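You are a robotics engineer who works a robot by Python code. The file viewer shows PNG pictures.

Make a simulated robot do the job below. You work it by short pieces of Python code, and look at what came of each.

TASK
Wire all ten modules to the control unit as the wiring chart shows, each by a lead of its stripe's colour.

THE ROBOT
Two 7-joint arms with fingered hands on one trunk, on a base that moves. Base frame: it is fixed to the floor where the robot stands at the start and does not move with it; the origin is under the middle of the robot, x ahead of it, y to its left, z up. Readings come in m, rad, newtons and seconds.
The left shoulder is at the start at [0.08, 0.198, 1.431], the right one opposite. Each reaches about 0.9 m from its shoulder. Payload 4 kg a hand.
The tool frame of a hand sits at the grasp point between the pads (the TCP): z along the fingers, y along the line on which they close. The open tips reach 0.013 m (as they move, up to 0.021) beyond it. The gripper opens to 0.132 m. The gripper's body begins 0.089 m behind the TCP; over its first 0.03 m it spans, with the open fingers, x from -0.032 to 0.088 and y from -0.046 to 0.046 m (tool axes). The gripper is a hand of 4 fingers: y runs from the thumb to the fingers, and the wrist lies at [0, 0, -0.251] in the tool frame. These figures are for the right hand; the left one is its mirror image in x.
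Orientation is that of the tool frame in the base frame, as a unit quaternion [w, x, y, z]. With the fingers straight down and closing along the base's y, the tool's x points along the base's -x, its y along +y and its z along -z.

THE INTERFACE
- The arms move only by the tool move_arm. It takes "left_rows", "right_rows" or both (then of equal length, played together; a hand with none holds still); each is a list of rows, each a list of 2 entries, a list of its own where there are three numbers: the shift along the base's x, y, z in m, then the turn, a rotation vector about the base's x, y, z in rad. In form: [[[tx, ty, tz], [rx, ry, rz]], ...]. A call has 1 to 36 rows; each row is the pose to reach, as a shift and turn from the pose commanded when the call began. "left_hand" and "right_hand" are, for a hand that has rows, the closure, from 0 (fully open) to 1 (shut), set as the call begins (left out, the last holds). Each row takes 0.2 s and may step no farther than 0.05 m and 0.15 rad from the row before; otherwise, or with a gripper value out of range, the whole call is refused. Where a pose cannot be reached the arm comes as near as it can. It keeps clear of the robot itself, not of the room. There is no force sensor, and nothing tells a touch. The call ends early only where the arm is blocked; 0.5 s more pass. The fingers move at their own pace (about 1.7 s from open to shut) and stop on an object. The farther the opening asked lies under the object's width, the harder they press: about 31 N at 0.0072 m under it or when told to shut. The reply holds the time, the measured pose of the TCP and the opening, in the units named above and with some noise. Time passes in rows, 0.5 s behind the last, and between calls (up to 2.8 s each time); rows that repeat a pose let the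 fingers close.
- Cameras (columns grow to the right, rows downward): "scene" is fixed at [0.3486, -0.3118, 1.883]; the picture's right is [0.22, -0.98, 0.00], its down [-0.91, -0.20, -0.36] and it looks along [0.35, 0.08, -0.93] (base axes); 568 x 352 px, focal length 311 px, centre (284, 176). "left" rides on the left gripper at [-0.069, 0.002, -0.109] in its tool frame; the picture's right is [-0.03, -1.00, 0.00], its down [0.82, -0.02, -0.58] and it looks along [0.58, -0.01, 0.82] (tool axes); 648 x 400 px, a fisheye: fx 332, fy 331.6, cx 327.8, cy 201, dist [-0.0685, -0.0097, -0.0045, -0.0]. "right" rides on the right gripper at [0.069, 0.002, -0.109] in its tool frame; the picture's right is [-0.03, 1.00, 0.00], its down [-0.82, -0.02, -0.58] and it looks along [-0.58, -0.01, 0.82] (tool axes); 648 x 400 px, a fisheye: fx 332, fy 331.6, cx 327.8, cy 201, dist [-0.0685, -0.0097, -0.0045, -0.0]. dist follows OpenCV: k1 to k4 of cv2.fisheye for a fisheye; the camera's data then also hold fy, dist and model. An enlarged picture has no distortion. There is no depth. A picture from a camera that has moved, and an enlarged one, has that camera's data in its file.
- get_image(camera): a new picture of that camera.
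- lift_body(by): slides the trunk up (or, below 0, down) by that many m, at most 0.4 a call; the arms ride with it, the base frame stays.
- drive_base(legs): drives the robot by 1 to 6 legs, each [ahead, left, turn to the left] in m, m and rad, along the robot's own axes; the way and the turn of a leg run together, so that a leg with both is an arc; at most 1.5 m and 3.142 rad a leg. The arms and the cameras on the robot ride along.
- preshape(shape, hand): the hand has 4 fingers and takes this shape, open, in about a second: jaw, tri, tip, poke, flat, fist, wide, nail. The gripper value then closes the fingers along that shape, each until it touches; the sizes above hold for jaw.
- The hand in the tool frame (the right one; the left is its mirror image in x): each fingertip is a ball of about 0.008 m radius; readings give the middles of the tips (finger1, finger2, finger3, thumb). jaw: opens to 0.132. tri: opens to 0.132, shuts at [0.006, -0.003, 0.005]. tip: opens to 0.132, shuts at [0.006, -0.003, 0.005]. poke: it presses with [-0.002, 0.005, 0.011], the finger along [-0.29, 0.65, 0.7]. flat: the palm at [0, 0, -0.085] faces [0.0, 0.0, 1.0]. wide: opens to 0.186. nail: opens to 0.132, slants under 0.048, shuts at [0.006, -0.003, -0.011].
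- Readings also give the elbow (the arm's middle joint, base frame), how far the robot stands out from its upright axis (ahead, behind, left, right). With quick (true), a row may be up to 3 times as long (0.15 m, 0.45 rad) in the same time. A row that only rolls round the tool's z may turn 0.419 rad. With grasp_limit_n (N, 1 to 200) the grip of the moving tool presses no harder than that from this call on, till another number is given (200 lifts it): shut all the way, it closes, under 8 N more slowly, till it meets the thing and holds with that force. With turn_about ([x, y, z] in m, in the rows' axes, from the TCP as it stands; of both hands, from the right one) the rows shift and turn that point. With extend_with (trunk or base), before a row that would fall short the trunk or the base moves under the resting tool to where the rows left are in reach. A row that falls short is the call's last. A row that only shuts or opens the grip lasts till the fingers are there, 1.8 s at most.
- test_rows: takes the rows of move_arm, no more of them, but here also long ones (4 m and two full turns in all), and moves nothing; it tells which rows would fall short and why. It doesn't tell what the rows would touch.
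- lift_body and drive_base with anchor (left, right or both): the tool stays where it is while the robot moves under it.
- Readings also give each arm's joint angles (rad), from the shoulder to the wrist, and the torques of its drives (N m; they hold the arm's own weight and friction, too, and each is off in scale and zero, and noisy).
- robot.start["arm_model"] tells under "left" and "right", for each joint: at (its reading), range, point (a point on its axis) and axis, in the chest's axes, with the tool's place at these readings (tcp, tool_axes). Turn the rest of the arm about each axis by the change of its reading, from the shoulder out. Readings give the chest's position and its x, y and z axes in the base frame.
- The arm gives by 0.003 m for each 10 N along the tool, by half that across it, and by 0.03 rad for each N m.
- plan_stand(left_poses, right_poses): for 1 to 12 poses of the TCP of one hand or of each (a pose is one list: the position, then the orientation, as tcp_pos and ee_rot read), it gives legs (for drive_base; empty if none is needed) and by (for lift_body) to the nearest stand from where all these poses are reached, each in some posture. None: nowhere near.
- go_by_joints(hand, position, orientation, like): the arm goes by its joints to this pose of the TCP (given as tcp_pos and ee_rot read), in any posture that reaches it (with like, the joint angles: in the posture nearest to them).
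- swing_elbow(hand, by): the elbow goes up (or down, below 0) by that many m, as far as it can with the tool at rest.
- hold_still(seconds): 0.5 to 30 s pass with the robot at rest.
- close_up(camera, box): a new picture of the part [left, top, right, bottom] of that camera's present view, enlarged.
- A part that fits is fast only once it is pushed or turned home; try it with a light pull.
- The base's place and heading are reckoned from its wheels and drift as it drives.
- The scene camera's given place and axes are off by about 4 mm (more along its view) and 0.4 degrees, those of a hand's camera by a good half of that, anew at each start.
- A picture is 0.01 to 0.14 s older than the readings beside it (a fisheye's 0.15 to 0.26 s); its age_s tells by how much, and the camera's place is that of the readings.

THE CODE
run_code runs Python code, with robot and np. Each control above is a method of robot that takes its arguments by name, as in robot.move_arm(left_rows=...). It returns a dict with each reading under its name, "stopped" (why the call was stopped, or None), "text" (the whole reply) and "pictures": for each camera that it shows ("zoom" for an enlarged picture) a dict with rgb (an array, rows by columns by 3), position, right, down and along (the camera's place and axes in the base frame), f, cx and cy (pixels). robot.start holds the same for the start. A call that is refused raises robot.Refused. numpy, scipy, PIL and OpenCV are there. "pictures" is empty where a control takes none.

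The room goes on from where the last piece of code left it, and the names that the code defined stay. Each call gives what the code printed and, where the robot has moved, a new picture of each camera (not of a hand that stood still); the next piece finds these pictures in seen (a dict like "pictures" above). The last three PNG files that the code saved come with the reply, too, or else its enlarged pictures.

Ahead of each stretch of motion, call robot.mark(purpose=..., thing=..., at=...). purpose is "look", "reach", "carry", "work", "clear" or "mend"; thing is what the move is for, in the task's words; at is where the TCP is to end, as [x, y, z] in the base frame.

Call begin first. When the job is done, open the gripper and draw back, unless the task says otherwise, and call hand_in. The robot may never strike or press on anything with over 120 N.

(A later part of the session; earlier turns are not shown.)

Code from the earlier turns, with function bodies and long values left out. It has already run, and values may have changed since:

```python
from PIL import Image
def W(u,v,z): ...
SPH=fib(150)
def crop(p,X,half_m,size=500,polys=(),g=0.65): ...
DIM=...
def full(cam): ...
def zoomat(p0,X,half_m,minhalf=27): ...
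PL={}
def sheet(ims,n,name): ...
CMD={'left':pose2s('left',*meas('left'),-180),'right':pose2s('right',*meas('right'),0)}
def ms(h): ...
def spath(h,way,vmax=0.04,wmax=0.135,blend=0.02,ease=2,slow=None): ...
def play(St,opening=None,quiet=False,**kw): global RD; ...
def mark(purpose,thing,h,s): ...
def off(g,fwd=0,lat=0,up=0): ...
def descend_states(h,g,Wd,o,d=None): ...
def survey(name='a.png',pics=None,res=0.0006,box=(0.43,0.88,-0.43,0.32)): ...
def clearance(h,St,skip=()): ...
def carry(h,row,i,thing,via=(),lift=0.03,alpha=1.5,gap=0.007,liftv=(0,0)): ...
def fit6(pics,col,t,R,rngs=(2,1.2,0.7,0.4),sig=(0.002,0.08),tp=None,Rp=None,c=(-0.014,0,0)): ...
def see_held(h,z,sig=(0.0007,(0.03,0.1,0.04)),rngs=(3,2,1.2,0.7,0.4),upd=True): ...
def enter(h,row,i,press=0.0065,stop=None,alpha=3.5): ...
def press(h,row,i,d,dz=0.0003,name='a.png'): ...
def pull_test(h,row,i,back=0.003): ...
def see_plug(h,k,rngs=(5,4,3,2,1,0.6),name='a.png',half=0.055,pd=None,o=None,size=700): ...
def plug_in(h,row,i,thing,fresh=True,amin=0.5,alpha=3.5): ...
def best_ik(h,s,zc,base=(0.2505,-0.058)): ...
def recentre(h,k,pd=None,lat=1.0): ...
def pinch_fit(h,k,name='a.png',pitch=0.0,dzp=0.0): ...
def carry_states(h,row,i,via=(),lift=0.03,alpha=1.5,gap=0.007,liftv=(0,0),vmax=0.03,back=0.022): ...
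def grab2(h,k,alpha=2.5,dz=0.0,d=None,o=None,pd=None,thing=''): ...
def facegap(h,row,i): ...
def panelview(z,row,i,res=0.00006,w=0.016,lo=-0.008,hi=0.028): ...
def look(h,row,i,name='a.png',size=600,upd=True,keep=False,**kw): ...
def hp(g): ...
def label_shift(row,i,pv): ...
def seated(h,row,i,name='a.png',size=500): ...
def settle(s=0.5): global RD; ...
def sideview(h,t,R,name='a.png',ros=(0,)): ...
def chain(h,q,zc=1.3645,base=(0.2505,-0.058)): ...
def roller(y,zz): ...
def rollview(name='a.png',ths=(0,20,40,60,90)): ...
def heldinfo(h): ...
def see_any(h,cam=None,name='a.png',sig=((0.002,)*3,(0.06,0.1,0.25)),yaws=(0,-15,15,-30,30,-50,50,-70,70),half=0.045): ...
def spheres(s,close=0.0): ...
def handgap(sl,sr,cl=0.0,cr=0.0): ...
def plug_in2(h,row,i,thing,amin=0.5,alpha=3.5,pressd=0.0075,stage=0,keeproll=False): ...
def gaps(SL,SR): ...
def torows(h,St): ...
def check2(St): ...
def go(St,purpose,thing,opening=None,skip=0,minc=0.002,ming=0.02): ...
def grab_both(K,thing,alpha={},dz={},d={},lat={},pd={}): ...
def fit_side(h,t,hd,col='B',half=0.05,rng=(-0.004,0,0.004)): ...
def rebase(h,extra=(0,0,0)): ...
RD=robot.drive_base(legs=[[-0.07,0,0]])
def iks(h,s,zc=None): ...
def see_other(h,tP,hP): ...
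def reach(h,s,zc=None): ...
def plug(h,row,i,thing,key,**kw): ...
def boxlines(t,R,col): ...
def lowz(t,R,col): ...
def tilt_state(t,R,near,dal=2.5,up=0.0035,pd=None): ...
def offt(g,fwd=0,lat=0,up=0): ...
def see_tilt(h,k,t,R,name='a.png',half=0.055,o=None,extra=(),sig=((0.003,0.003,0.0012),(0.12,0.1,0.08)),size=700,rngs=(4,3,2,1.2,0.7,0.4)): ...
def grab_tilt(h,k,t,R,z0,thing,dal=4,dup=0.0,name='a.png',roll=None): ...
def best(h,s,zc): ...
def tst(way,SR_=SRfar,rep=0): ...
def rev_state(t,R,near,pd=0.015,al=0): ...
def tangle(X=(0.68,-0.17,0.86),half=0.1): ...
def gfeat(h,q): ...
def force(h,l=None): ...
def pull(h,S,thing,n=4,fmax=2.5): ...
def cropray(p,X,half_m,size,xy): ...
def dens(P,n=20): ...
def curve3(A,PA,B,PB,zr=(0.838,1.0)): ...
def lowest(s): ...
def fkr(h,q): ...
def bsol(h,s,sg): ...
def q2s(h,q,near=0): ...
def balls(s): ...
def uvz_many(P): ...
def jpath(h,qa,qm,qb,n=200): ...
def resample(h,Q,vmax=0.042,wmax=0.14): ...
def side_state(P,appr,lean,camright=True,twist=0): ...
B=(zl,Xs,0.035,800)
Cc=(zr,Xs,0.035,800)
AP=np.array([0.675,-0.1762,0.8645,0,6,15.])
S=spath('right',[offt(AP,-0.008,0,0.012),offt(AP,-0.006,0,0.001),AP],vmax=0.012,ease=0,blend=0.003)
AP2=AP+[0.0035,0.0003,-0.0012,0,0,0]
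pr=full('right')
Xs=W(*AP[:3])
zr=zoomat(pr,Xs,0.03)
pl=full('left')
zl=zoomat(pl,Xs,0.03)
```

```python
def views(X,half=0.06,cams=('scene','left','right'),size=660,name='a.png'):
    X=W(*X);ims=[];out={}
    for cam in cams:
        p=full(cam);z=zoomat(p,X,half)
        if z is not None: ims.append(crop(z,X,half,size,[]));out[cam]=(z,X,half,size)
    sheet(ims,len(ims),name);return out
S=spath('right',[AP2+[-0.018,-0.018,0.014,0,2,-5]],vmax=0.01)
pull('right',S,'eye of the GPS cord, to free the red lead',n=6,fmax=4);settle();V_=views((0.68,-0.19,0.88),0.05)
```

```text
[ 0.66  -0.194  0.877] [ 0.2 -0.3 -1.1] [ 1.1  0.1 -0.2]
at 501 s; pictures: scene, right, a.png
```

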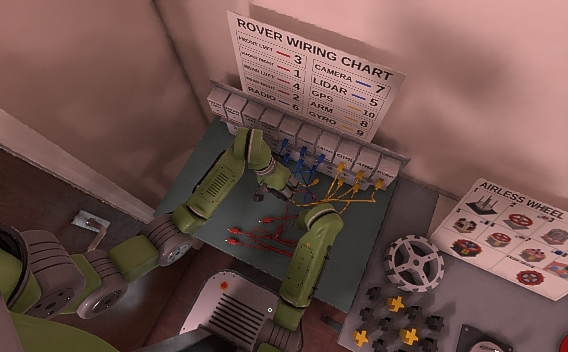

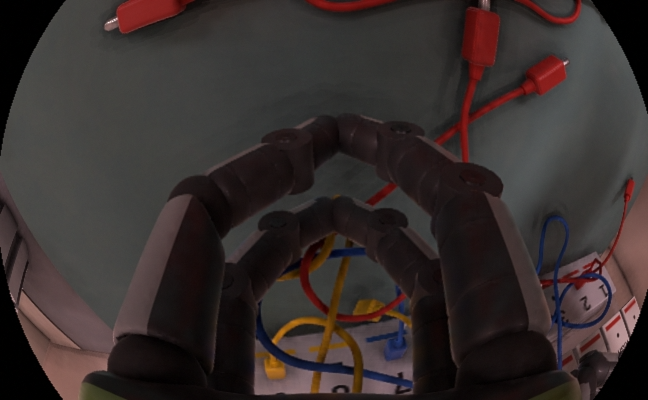

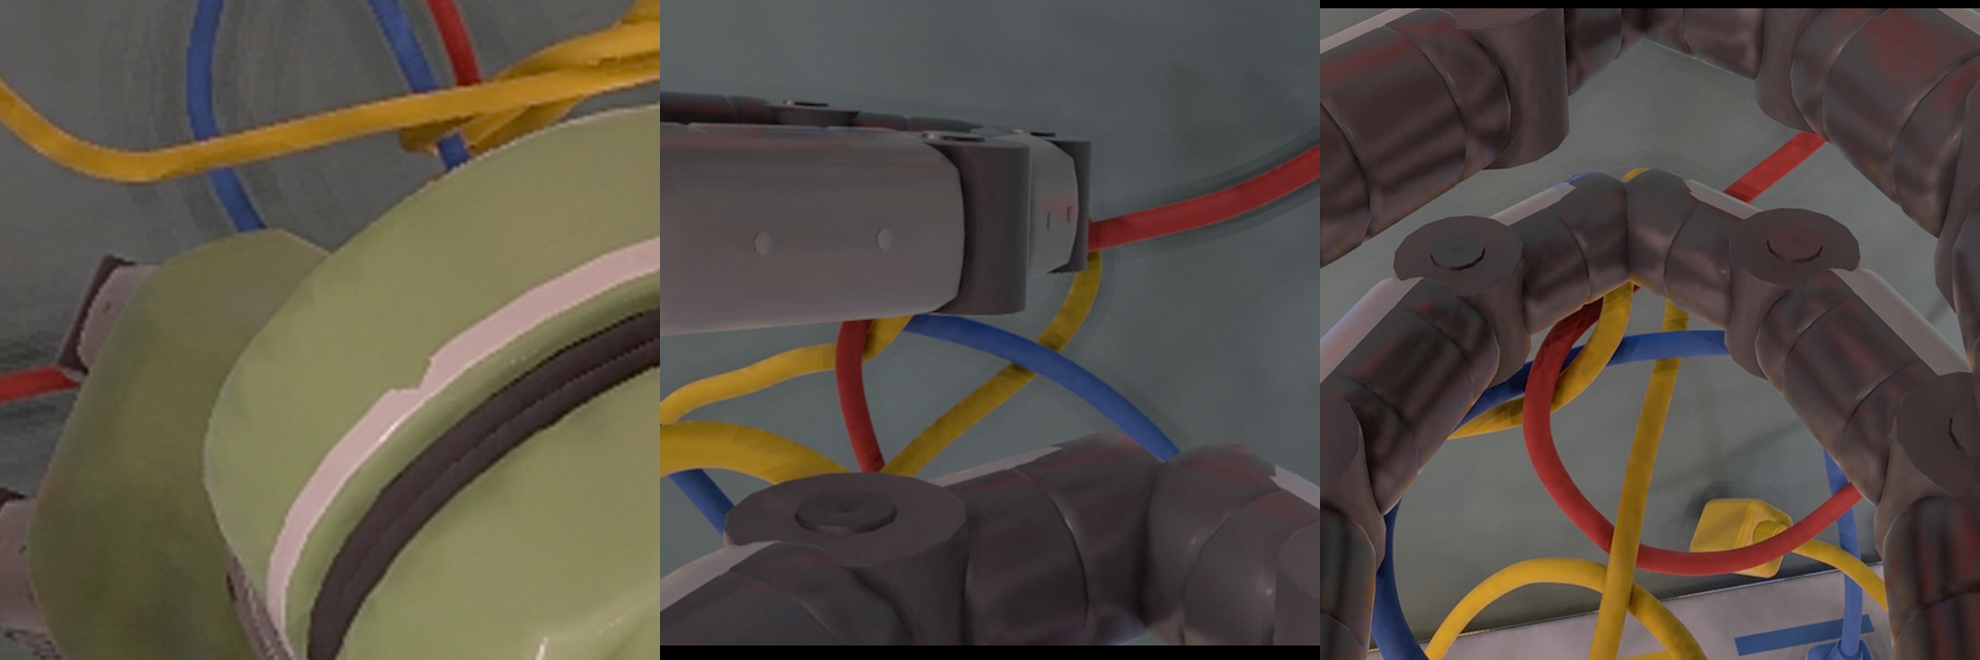

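```python
SR=spath('right',[(0.664,-0.245,0.888,-8,8,14)],vmax=0.012)
SL=np.r_[[CMD['left']]*2,spath('left',[offt(CMD['left'],0,0,0.03),(0.64,-0.06,1.0,0,0,-15)],vmax=0.025)]
ok=go({'right':SR,'left':SL},'work','eye of the GPS cord, to free the red lead',{'left':0.0215});settle();print(force('right'),force('left'))
C=survey('b.png',res=0.0004,box=(0.50,0.88,-0.40,0.06));V_=views((0.69,-0.2,0.89),0.08)
```

```text
right t=504.7 [ 0.664  -0.244   0.8882] [-7.5  7.6 13.4] err mm [0.  1.  0.2] deg [ 0.5 -0.4 -0.6] w=0.0 q [ 0.12 -0.26  0.59  1.59  2.59  2.22  0.83]
left t=504.7 [ 0.6406 -0.061   0.9995] [  0.2  -0.2 -14.9] err mm [ 0.6 -1.  -0.5] deg [ 0.2 -0.2  0.1] w=23.3 q [-0.36 -0.29  1.11  1.27  2.31  2.65  0.96]
[-0.1 -0.3 -1.8] [-1.2  1.3 -0. ]
0 R [ 0.6202 -0.0926] 110 n 66 area 457
1 R [ 0.5748 -0.1212] 159 n 79 area 439
2 R [0.522 0.03 ] 104 n 59 area 424
3 R [0.4879 0.0214] 105 n 44 area 436
4 B [ 0.85   -0.0253] 0 n 34 area 217
5 B [ 0.8426 -0.0699] 48 n 16 area 232
6 B [ 0.8401 -0.1467] -64 n 29 area 208
7 Y [ 0.8474 -0.2411] -4 n 19 area 229
8 Y [ 0.8442 -0.3035] -40 n 14 area 292
9 Y [ 0.8255 -0.1328] 44 n 37 area 274
at 510 s; pictures: scene, right, left, b.png, a.png
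```

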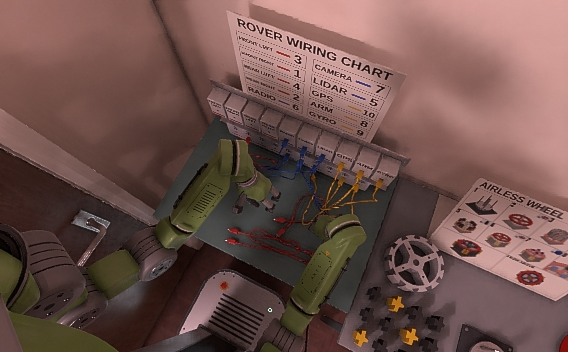

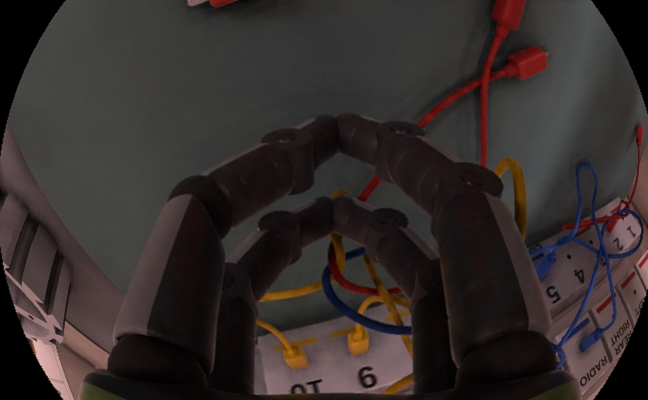

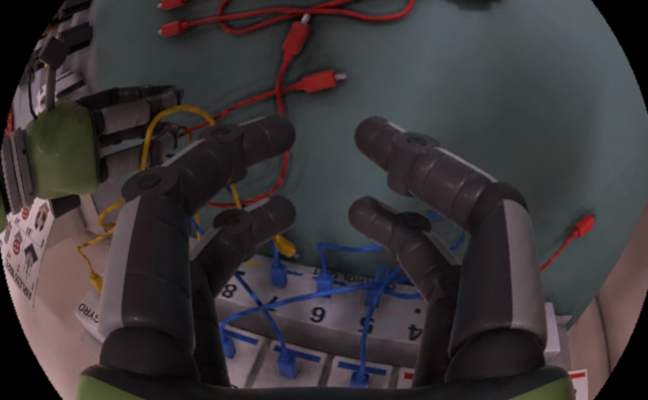

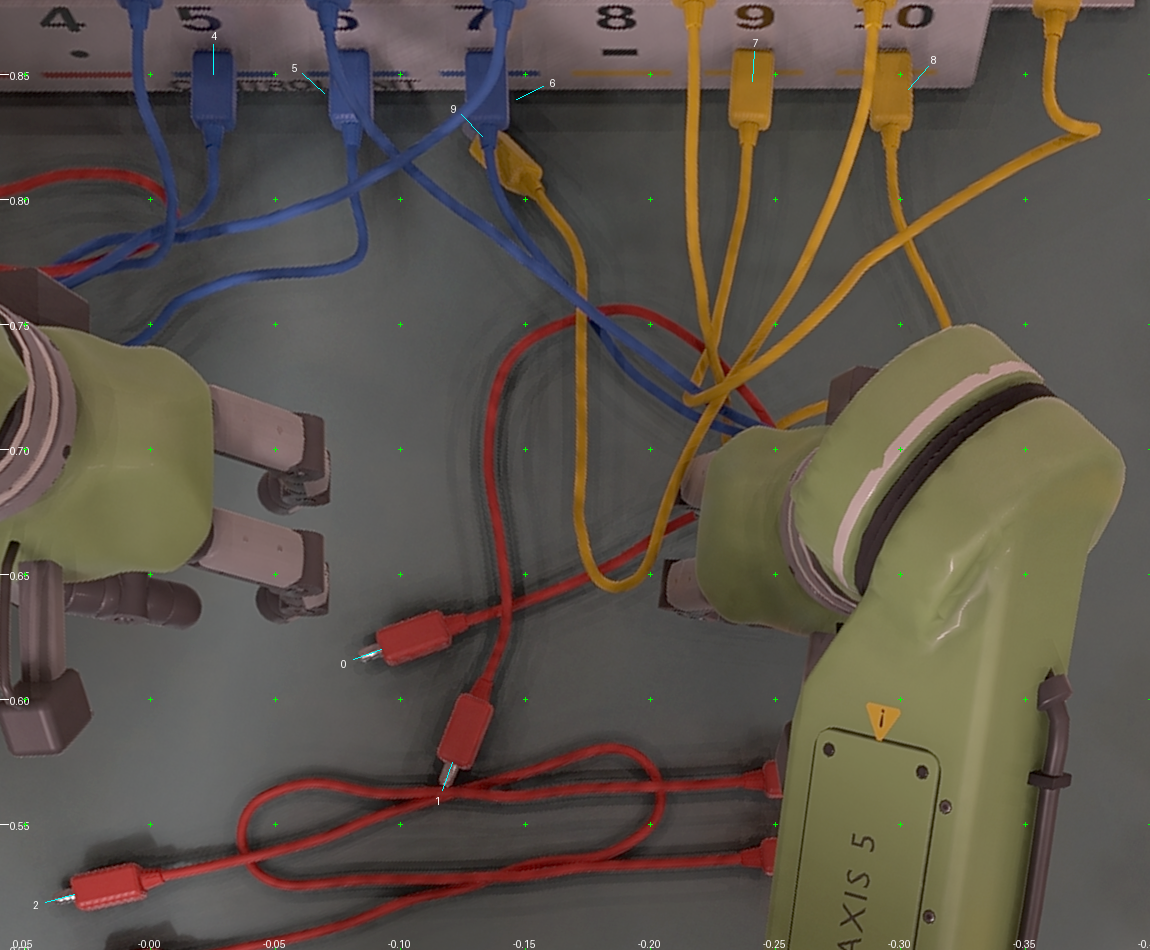

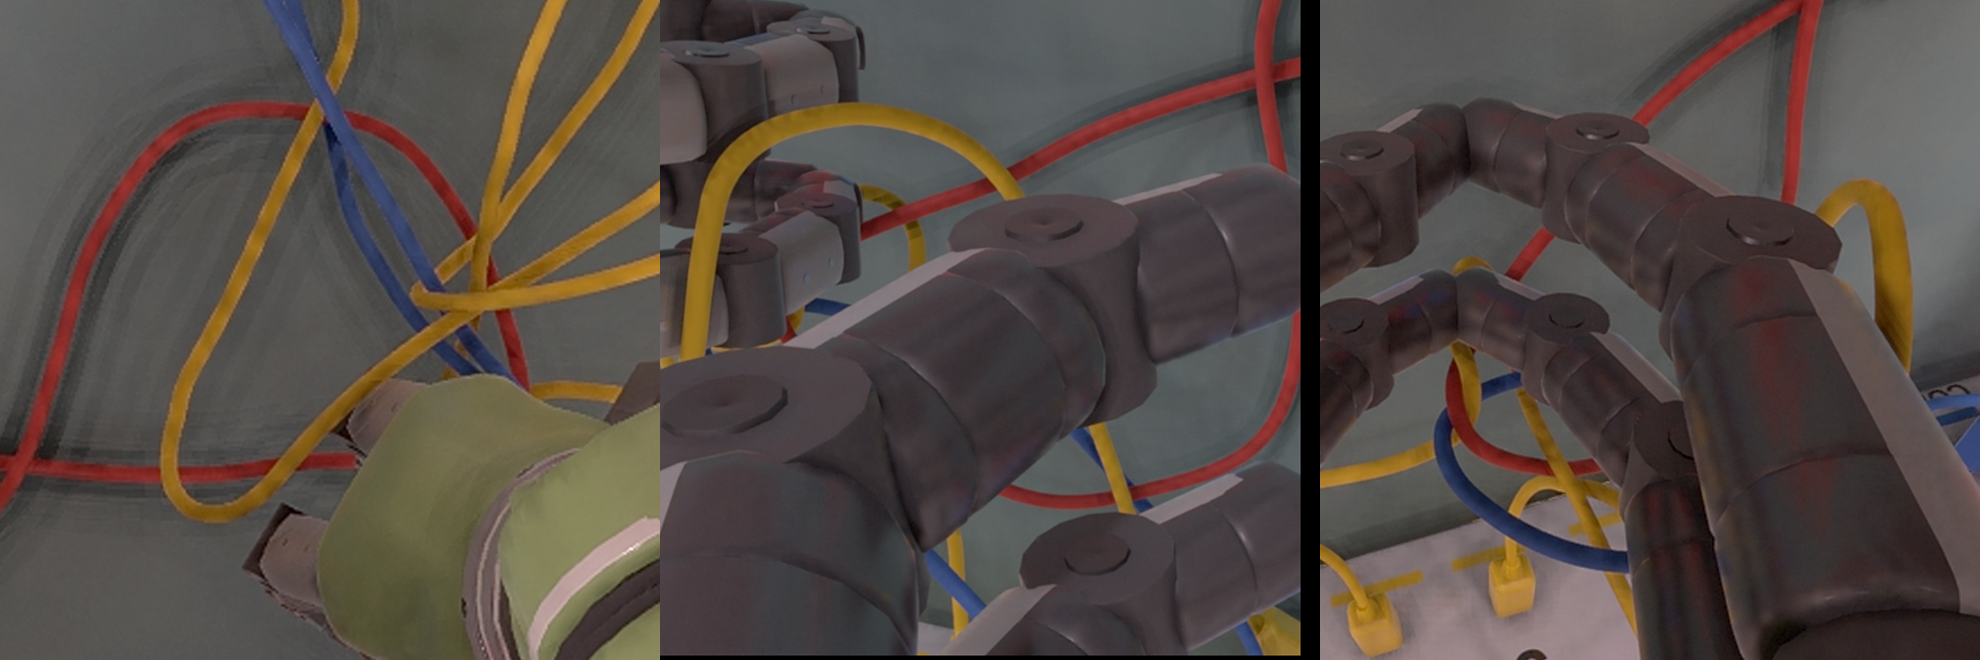

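```python
PL['R4a']=(C[1]['t'],C[1]['R']);PL['R4b']=(C[0]['t'],C[0]['R'])
gL=rev_state(*PL['R4a'],0,pd=0.014,al=-14);gL[2]+=0.0015;preL=off(gL,0,0,0.035);print(gL)
S=spath('left',[off(gL,-0.005,0.012,0.07),preL],vmax=0.03);print(handgap(gL,CMD['right']),check2({'left':np.r_[S,[gL]]}).split('\n')[0])
ok=go({'left':S},'reach','red lead caught in the yellow and blue loops',{'left':0.0215})
if ok:
    settle();t_,R_,n_,z_=see_plug('left','R4a')
```

```text
[  0.5879  -0.1263   0.8511 -21.4283 -14.       0.    ]
(0.0246, (np.int64(14), np.int64(20))) every row is in reach
left t=514.0 [ 0.5883 -0.129   0.8859] [-21.3 -14.1  -0.1] err mm [ 0.5 -2.7 -0.2] deg [ 0.1 -0.1 -0.1] w=23.3 q [-0.66 -0.01  0.96  0.74  2.25  2.48  0.91]
R4a left [ 0.5724 -0.1202] hd 157.5 moved [-2.4  1. ] n 76 res 0.13 | free dz 3.5 ypr [-0.   0.8  0.8] 83
at 515 s; pictures: scene, left, a.png
```

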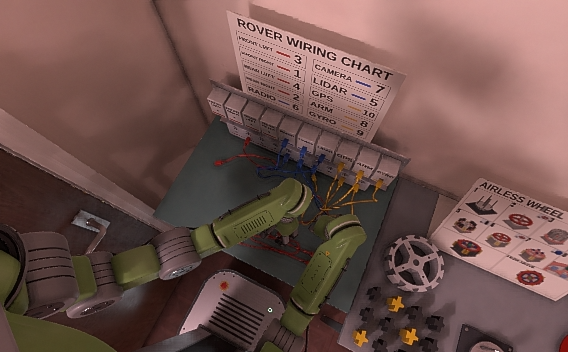

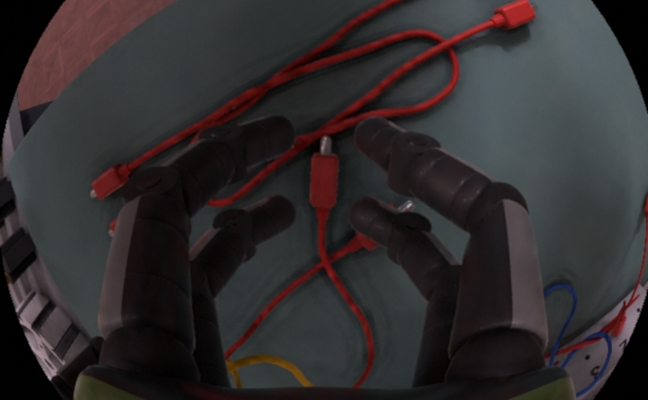

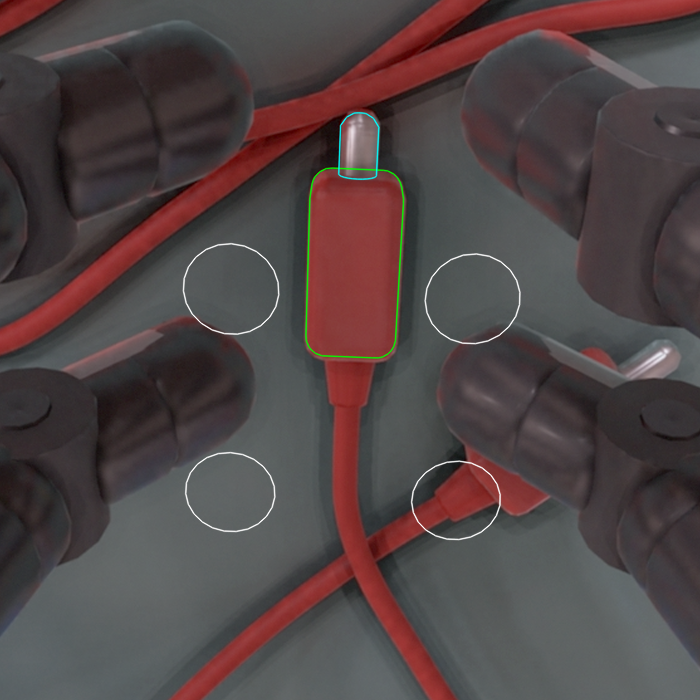

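```python
gL=rev_state(*PL['R4a'],0,pd=0.015,al=-14);gL[2]+=0.002
S=descend_states('left',gL,DIM['R']['W'],0.0215,None);mark('reach','red lead caught in the yellow and blue loops','left',gL)
play({'left':S},quiet=True);print(force('left'))
play({'left':[gL]*3},{'left':DIM['R']['W']-0.0075},quiet=True);print(RD['left_width'])
if RD['left_width']>0.005:
    S=spath('left',[gL+[0,0.004,0.03,0,0,0],(0.66,-0.05,0.90,-55,-5,0),(0.705,0.035,0.905,-88,0,0)],vmax=0.025)
    ok=go({'left':S},'work','red lead: draw it out of the loops');print(force('left'),force('right'))
C=survey('b.png',res=0.0004,box=(0.52,0.88,-0.38,0.10));V_=views((0.69,-0.24,0.89),0.06,cams=('left','right'),size=800)
```

```text
[ 0.8 -1.2  1.1]
0.0121
left t=525.4 [0.7067 0.0334 0.9047] [-87.5  -0.1  -0.2] err mm [ 1.7 -1.6 -0.3] deg [ 0.5 -0.1 -0.2] w=11.1 q [-0.2  -0.13  1.17  0.67  2.42  2.11 -0.48]
[1.  0.3 0.6] [-0.  -0.4 -1.4]
0 R [0.7224 0.0622] 98 n 37 area 414
1 R [ 0.6198 -0.0916] 109 n 67 area 449
2 R [0.522 0.03 ] 104 n 57 area 431
3 R [0.488  0.0214] 104 n 44 area 435
4 B [ 0.8474 -0.0261] -4 n 29 area 221
5 B [ 0.842  -0.0692] 52 n 16 area 221
6 B [ 0.839  -0.1469] -68 n 21 area 222
7 Y [ 0.8474 -0.2421] -8 n 25 area 224
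8 Y [ 0.8474 -0.294 ] 4 n 20 area 294
9 Y [ 0.8226 -0.1405] 32 n 27 area 339
at 531 s; pictures: scene, left, b.png, a.png
```

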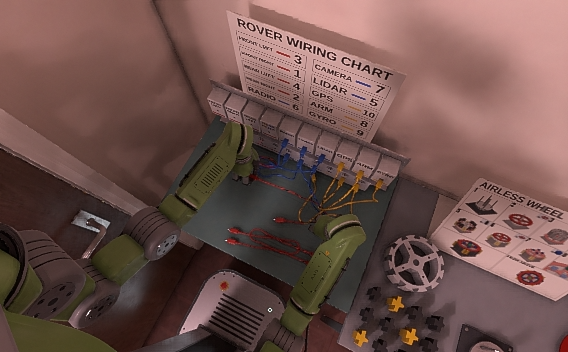

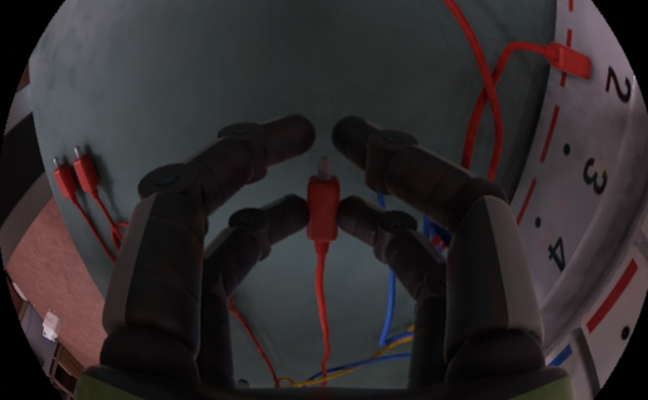

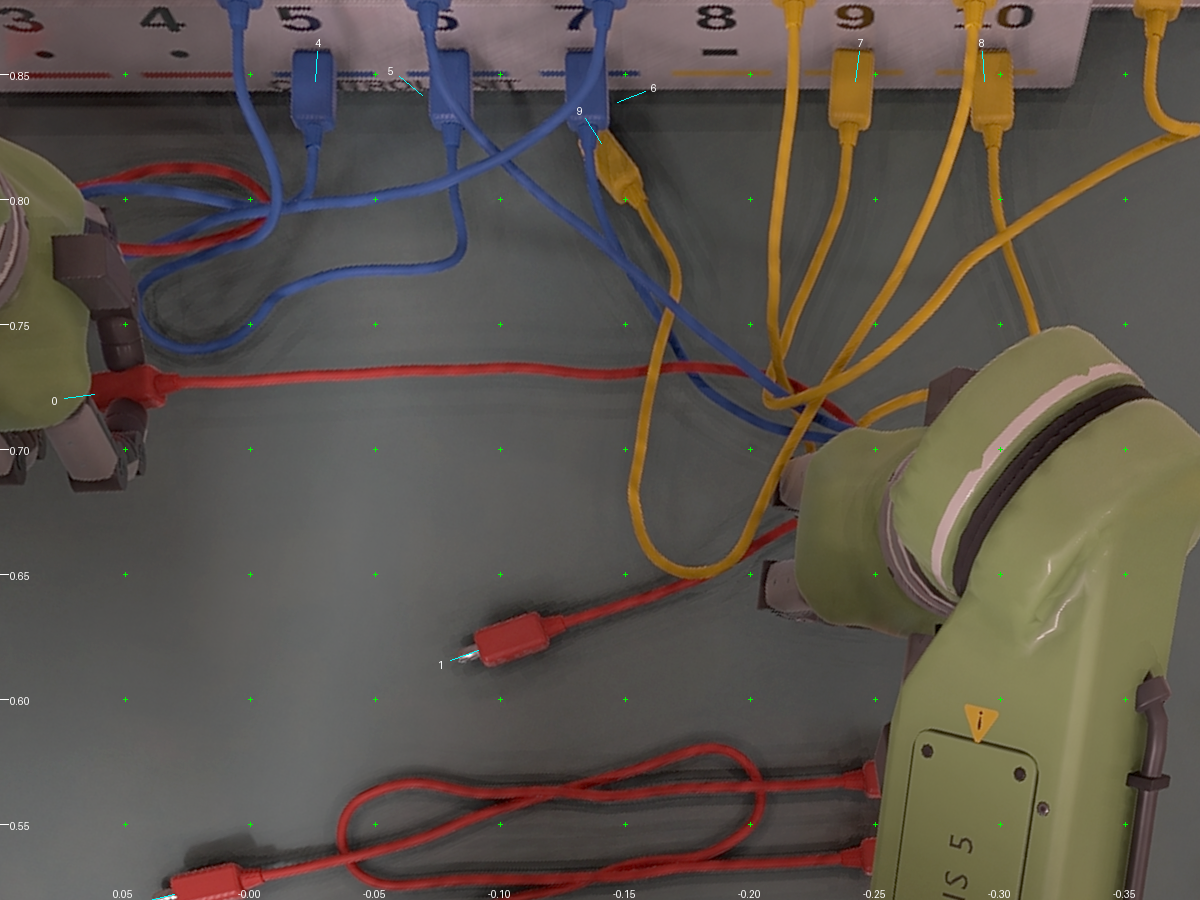

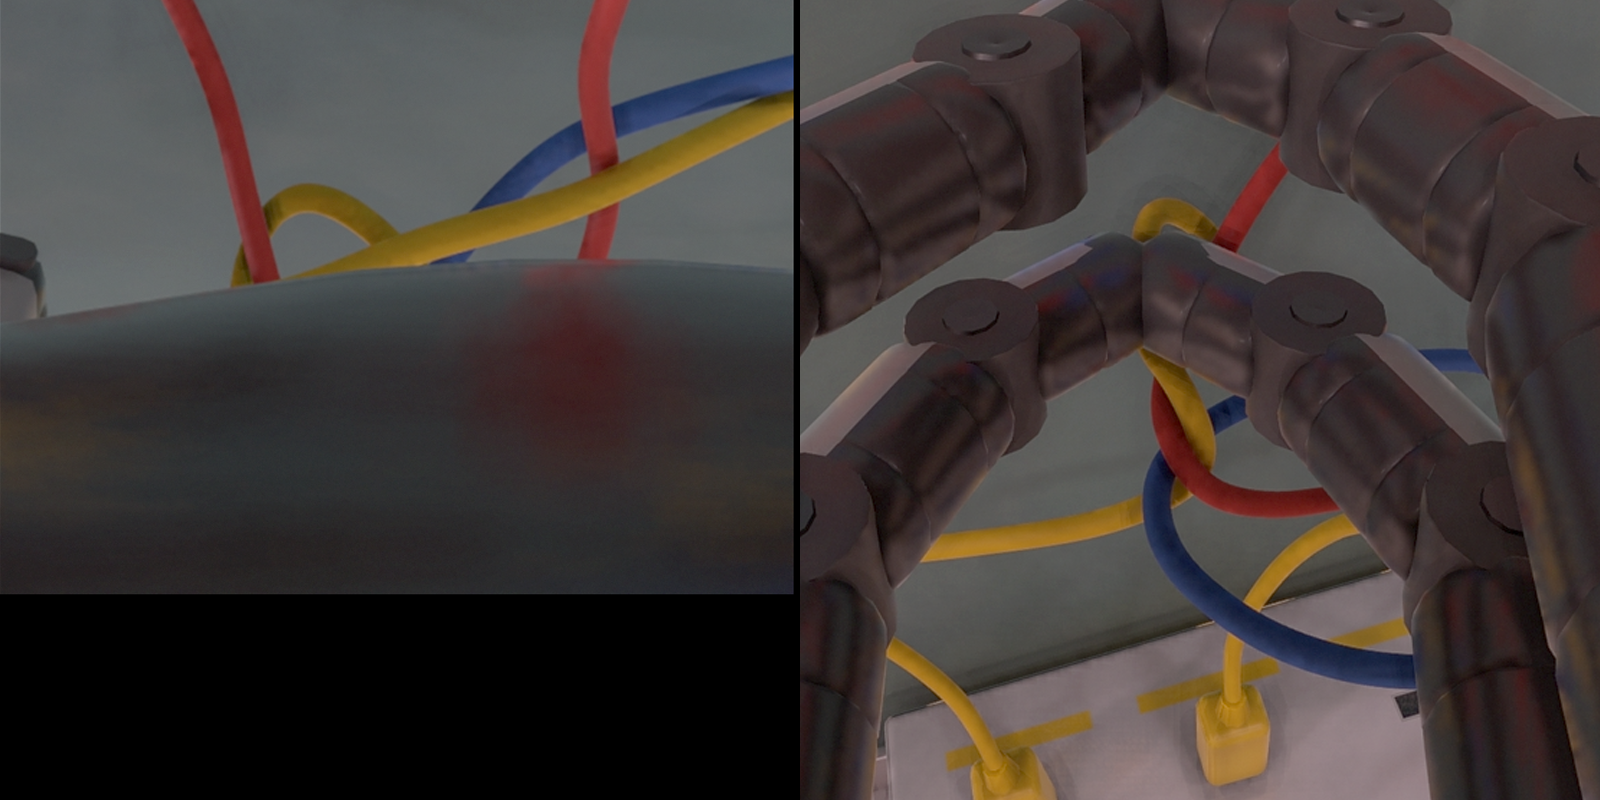

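```python
V_=views((0.77,0.05,0.89),0.07,cams=('scene','left'),size=800)
```

```text
at 534 s; pictures: a.png
```

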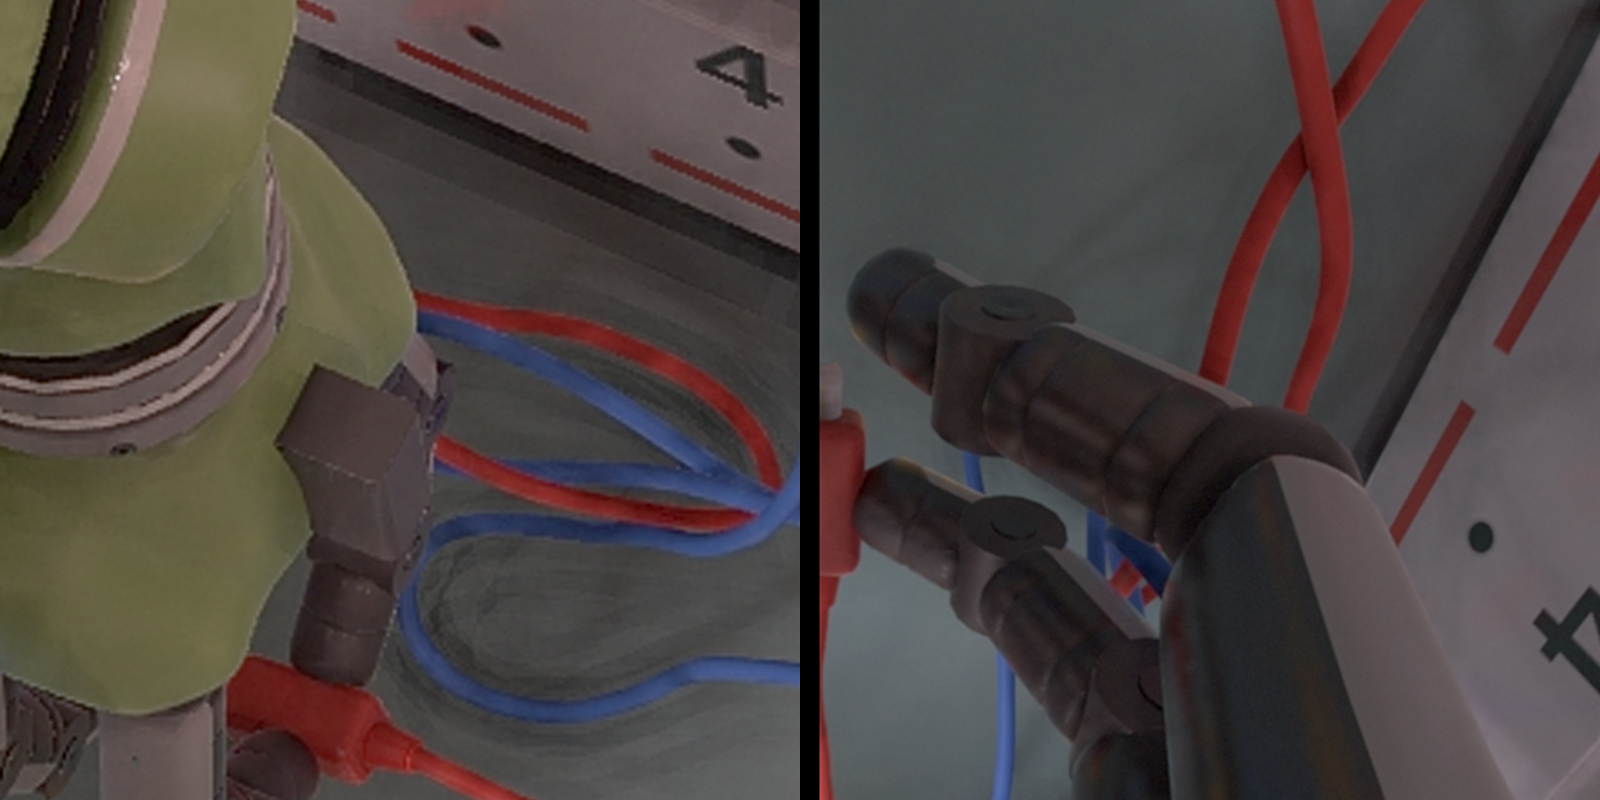

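```python
def knot(box=(0.52,0.88,-0.38,0.10),X=(0.69,-0.23,0.89)):
    global C,V_
    C=survey('b.png',res=0.0004,box=box);V_=views(X,0.06,cams=('left','right'),size=800)
S=spath('left',[(0.69,0.06,0.91,-88,5,0),(0.69,0.11,0.91,-88,10,0)],vmax=0.01,ease=0,blend=0.005)
pull('left',S,'red lead: draw it out of the loops',n=3,fmax=4.5);knot()
```

```text
[0.691 0.061 0.91 ] [0.4 0.2 1. ] [ 0.6  0.3 -2.2]
[0.69 0.09 0.91] [0.6 0.6 0.9] [ 0.2  0.5 -1.7]
[0.69 0.11 0.91] [0.8 0.7 0.7] [ 0.1  0.2 -1.2]
0 R [0.8552 0.1358] 3 n 31 area 230
1 R [0.706  0.1436] 98 n 39 area 418
2 R [ 0.5953 -0.0405] 123 n 70 area 441
3 R [0.5221 0.03  ] 104 n 60 area 429
4 R [0.488  0.0214] 104 n 45 area 435
5 B [ 0.8499 -0.0253] -1 n 31 area 225
6 B [ 0.8507 -0.0799] 1 n 37 area 261
7 Y [ 0.8475 -0.2421] -8 n 20 area 224
8 Y [ 0.844  -0.3027] -40 n 18 area 289
at 545 s; pictures: scene, left, b.png, a.png
```

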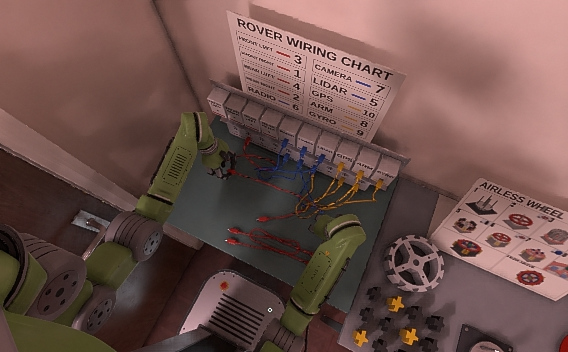

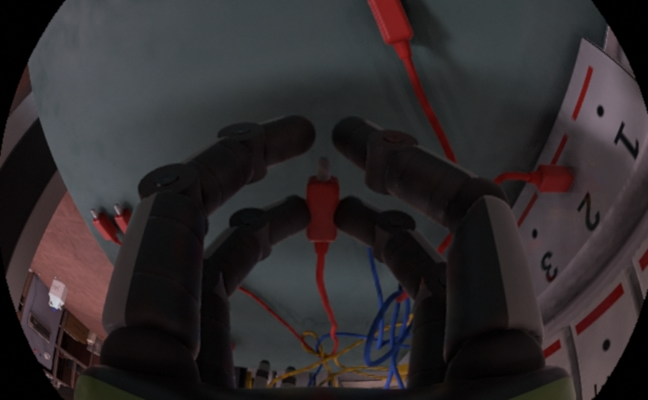

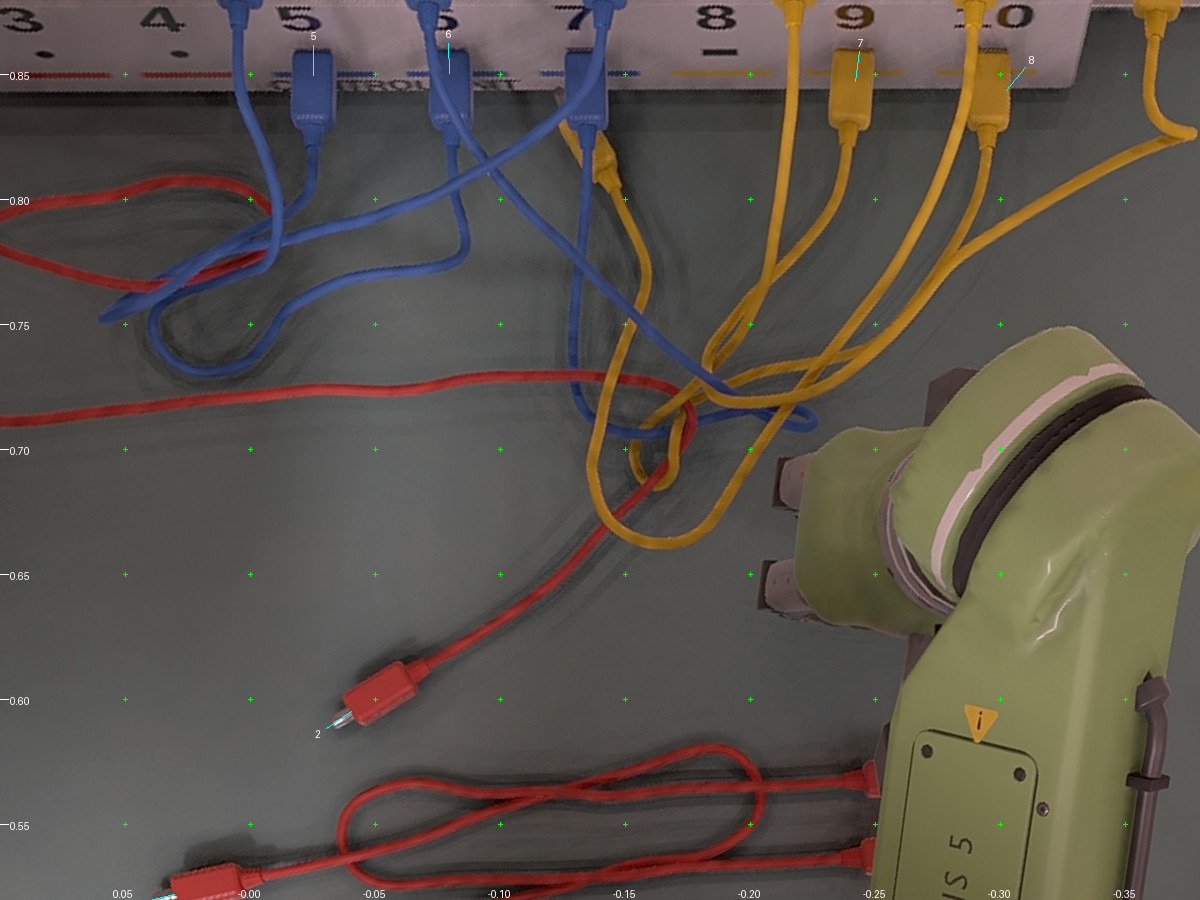

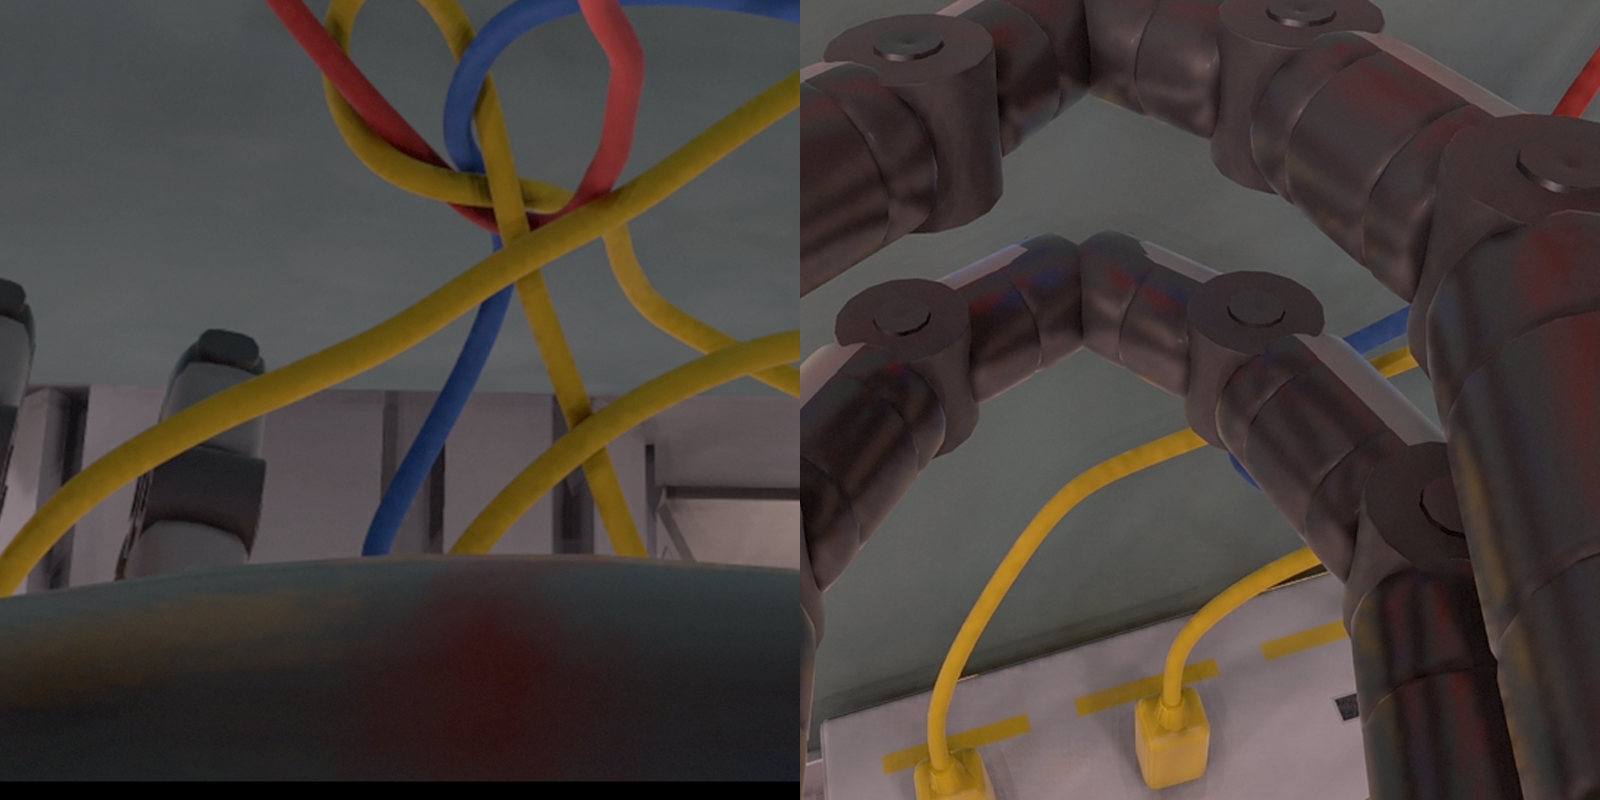

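```python
V_=views((0.69,-0.17,0.90),0.07,cams=('scene','left'),size=900)
```

```text
at 548 s; pictures: a.png
```

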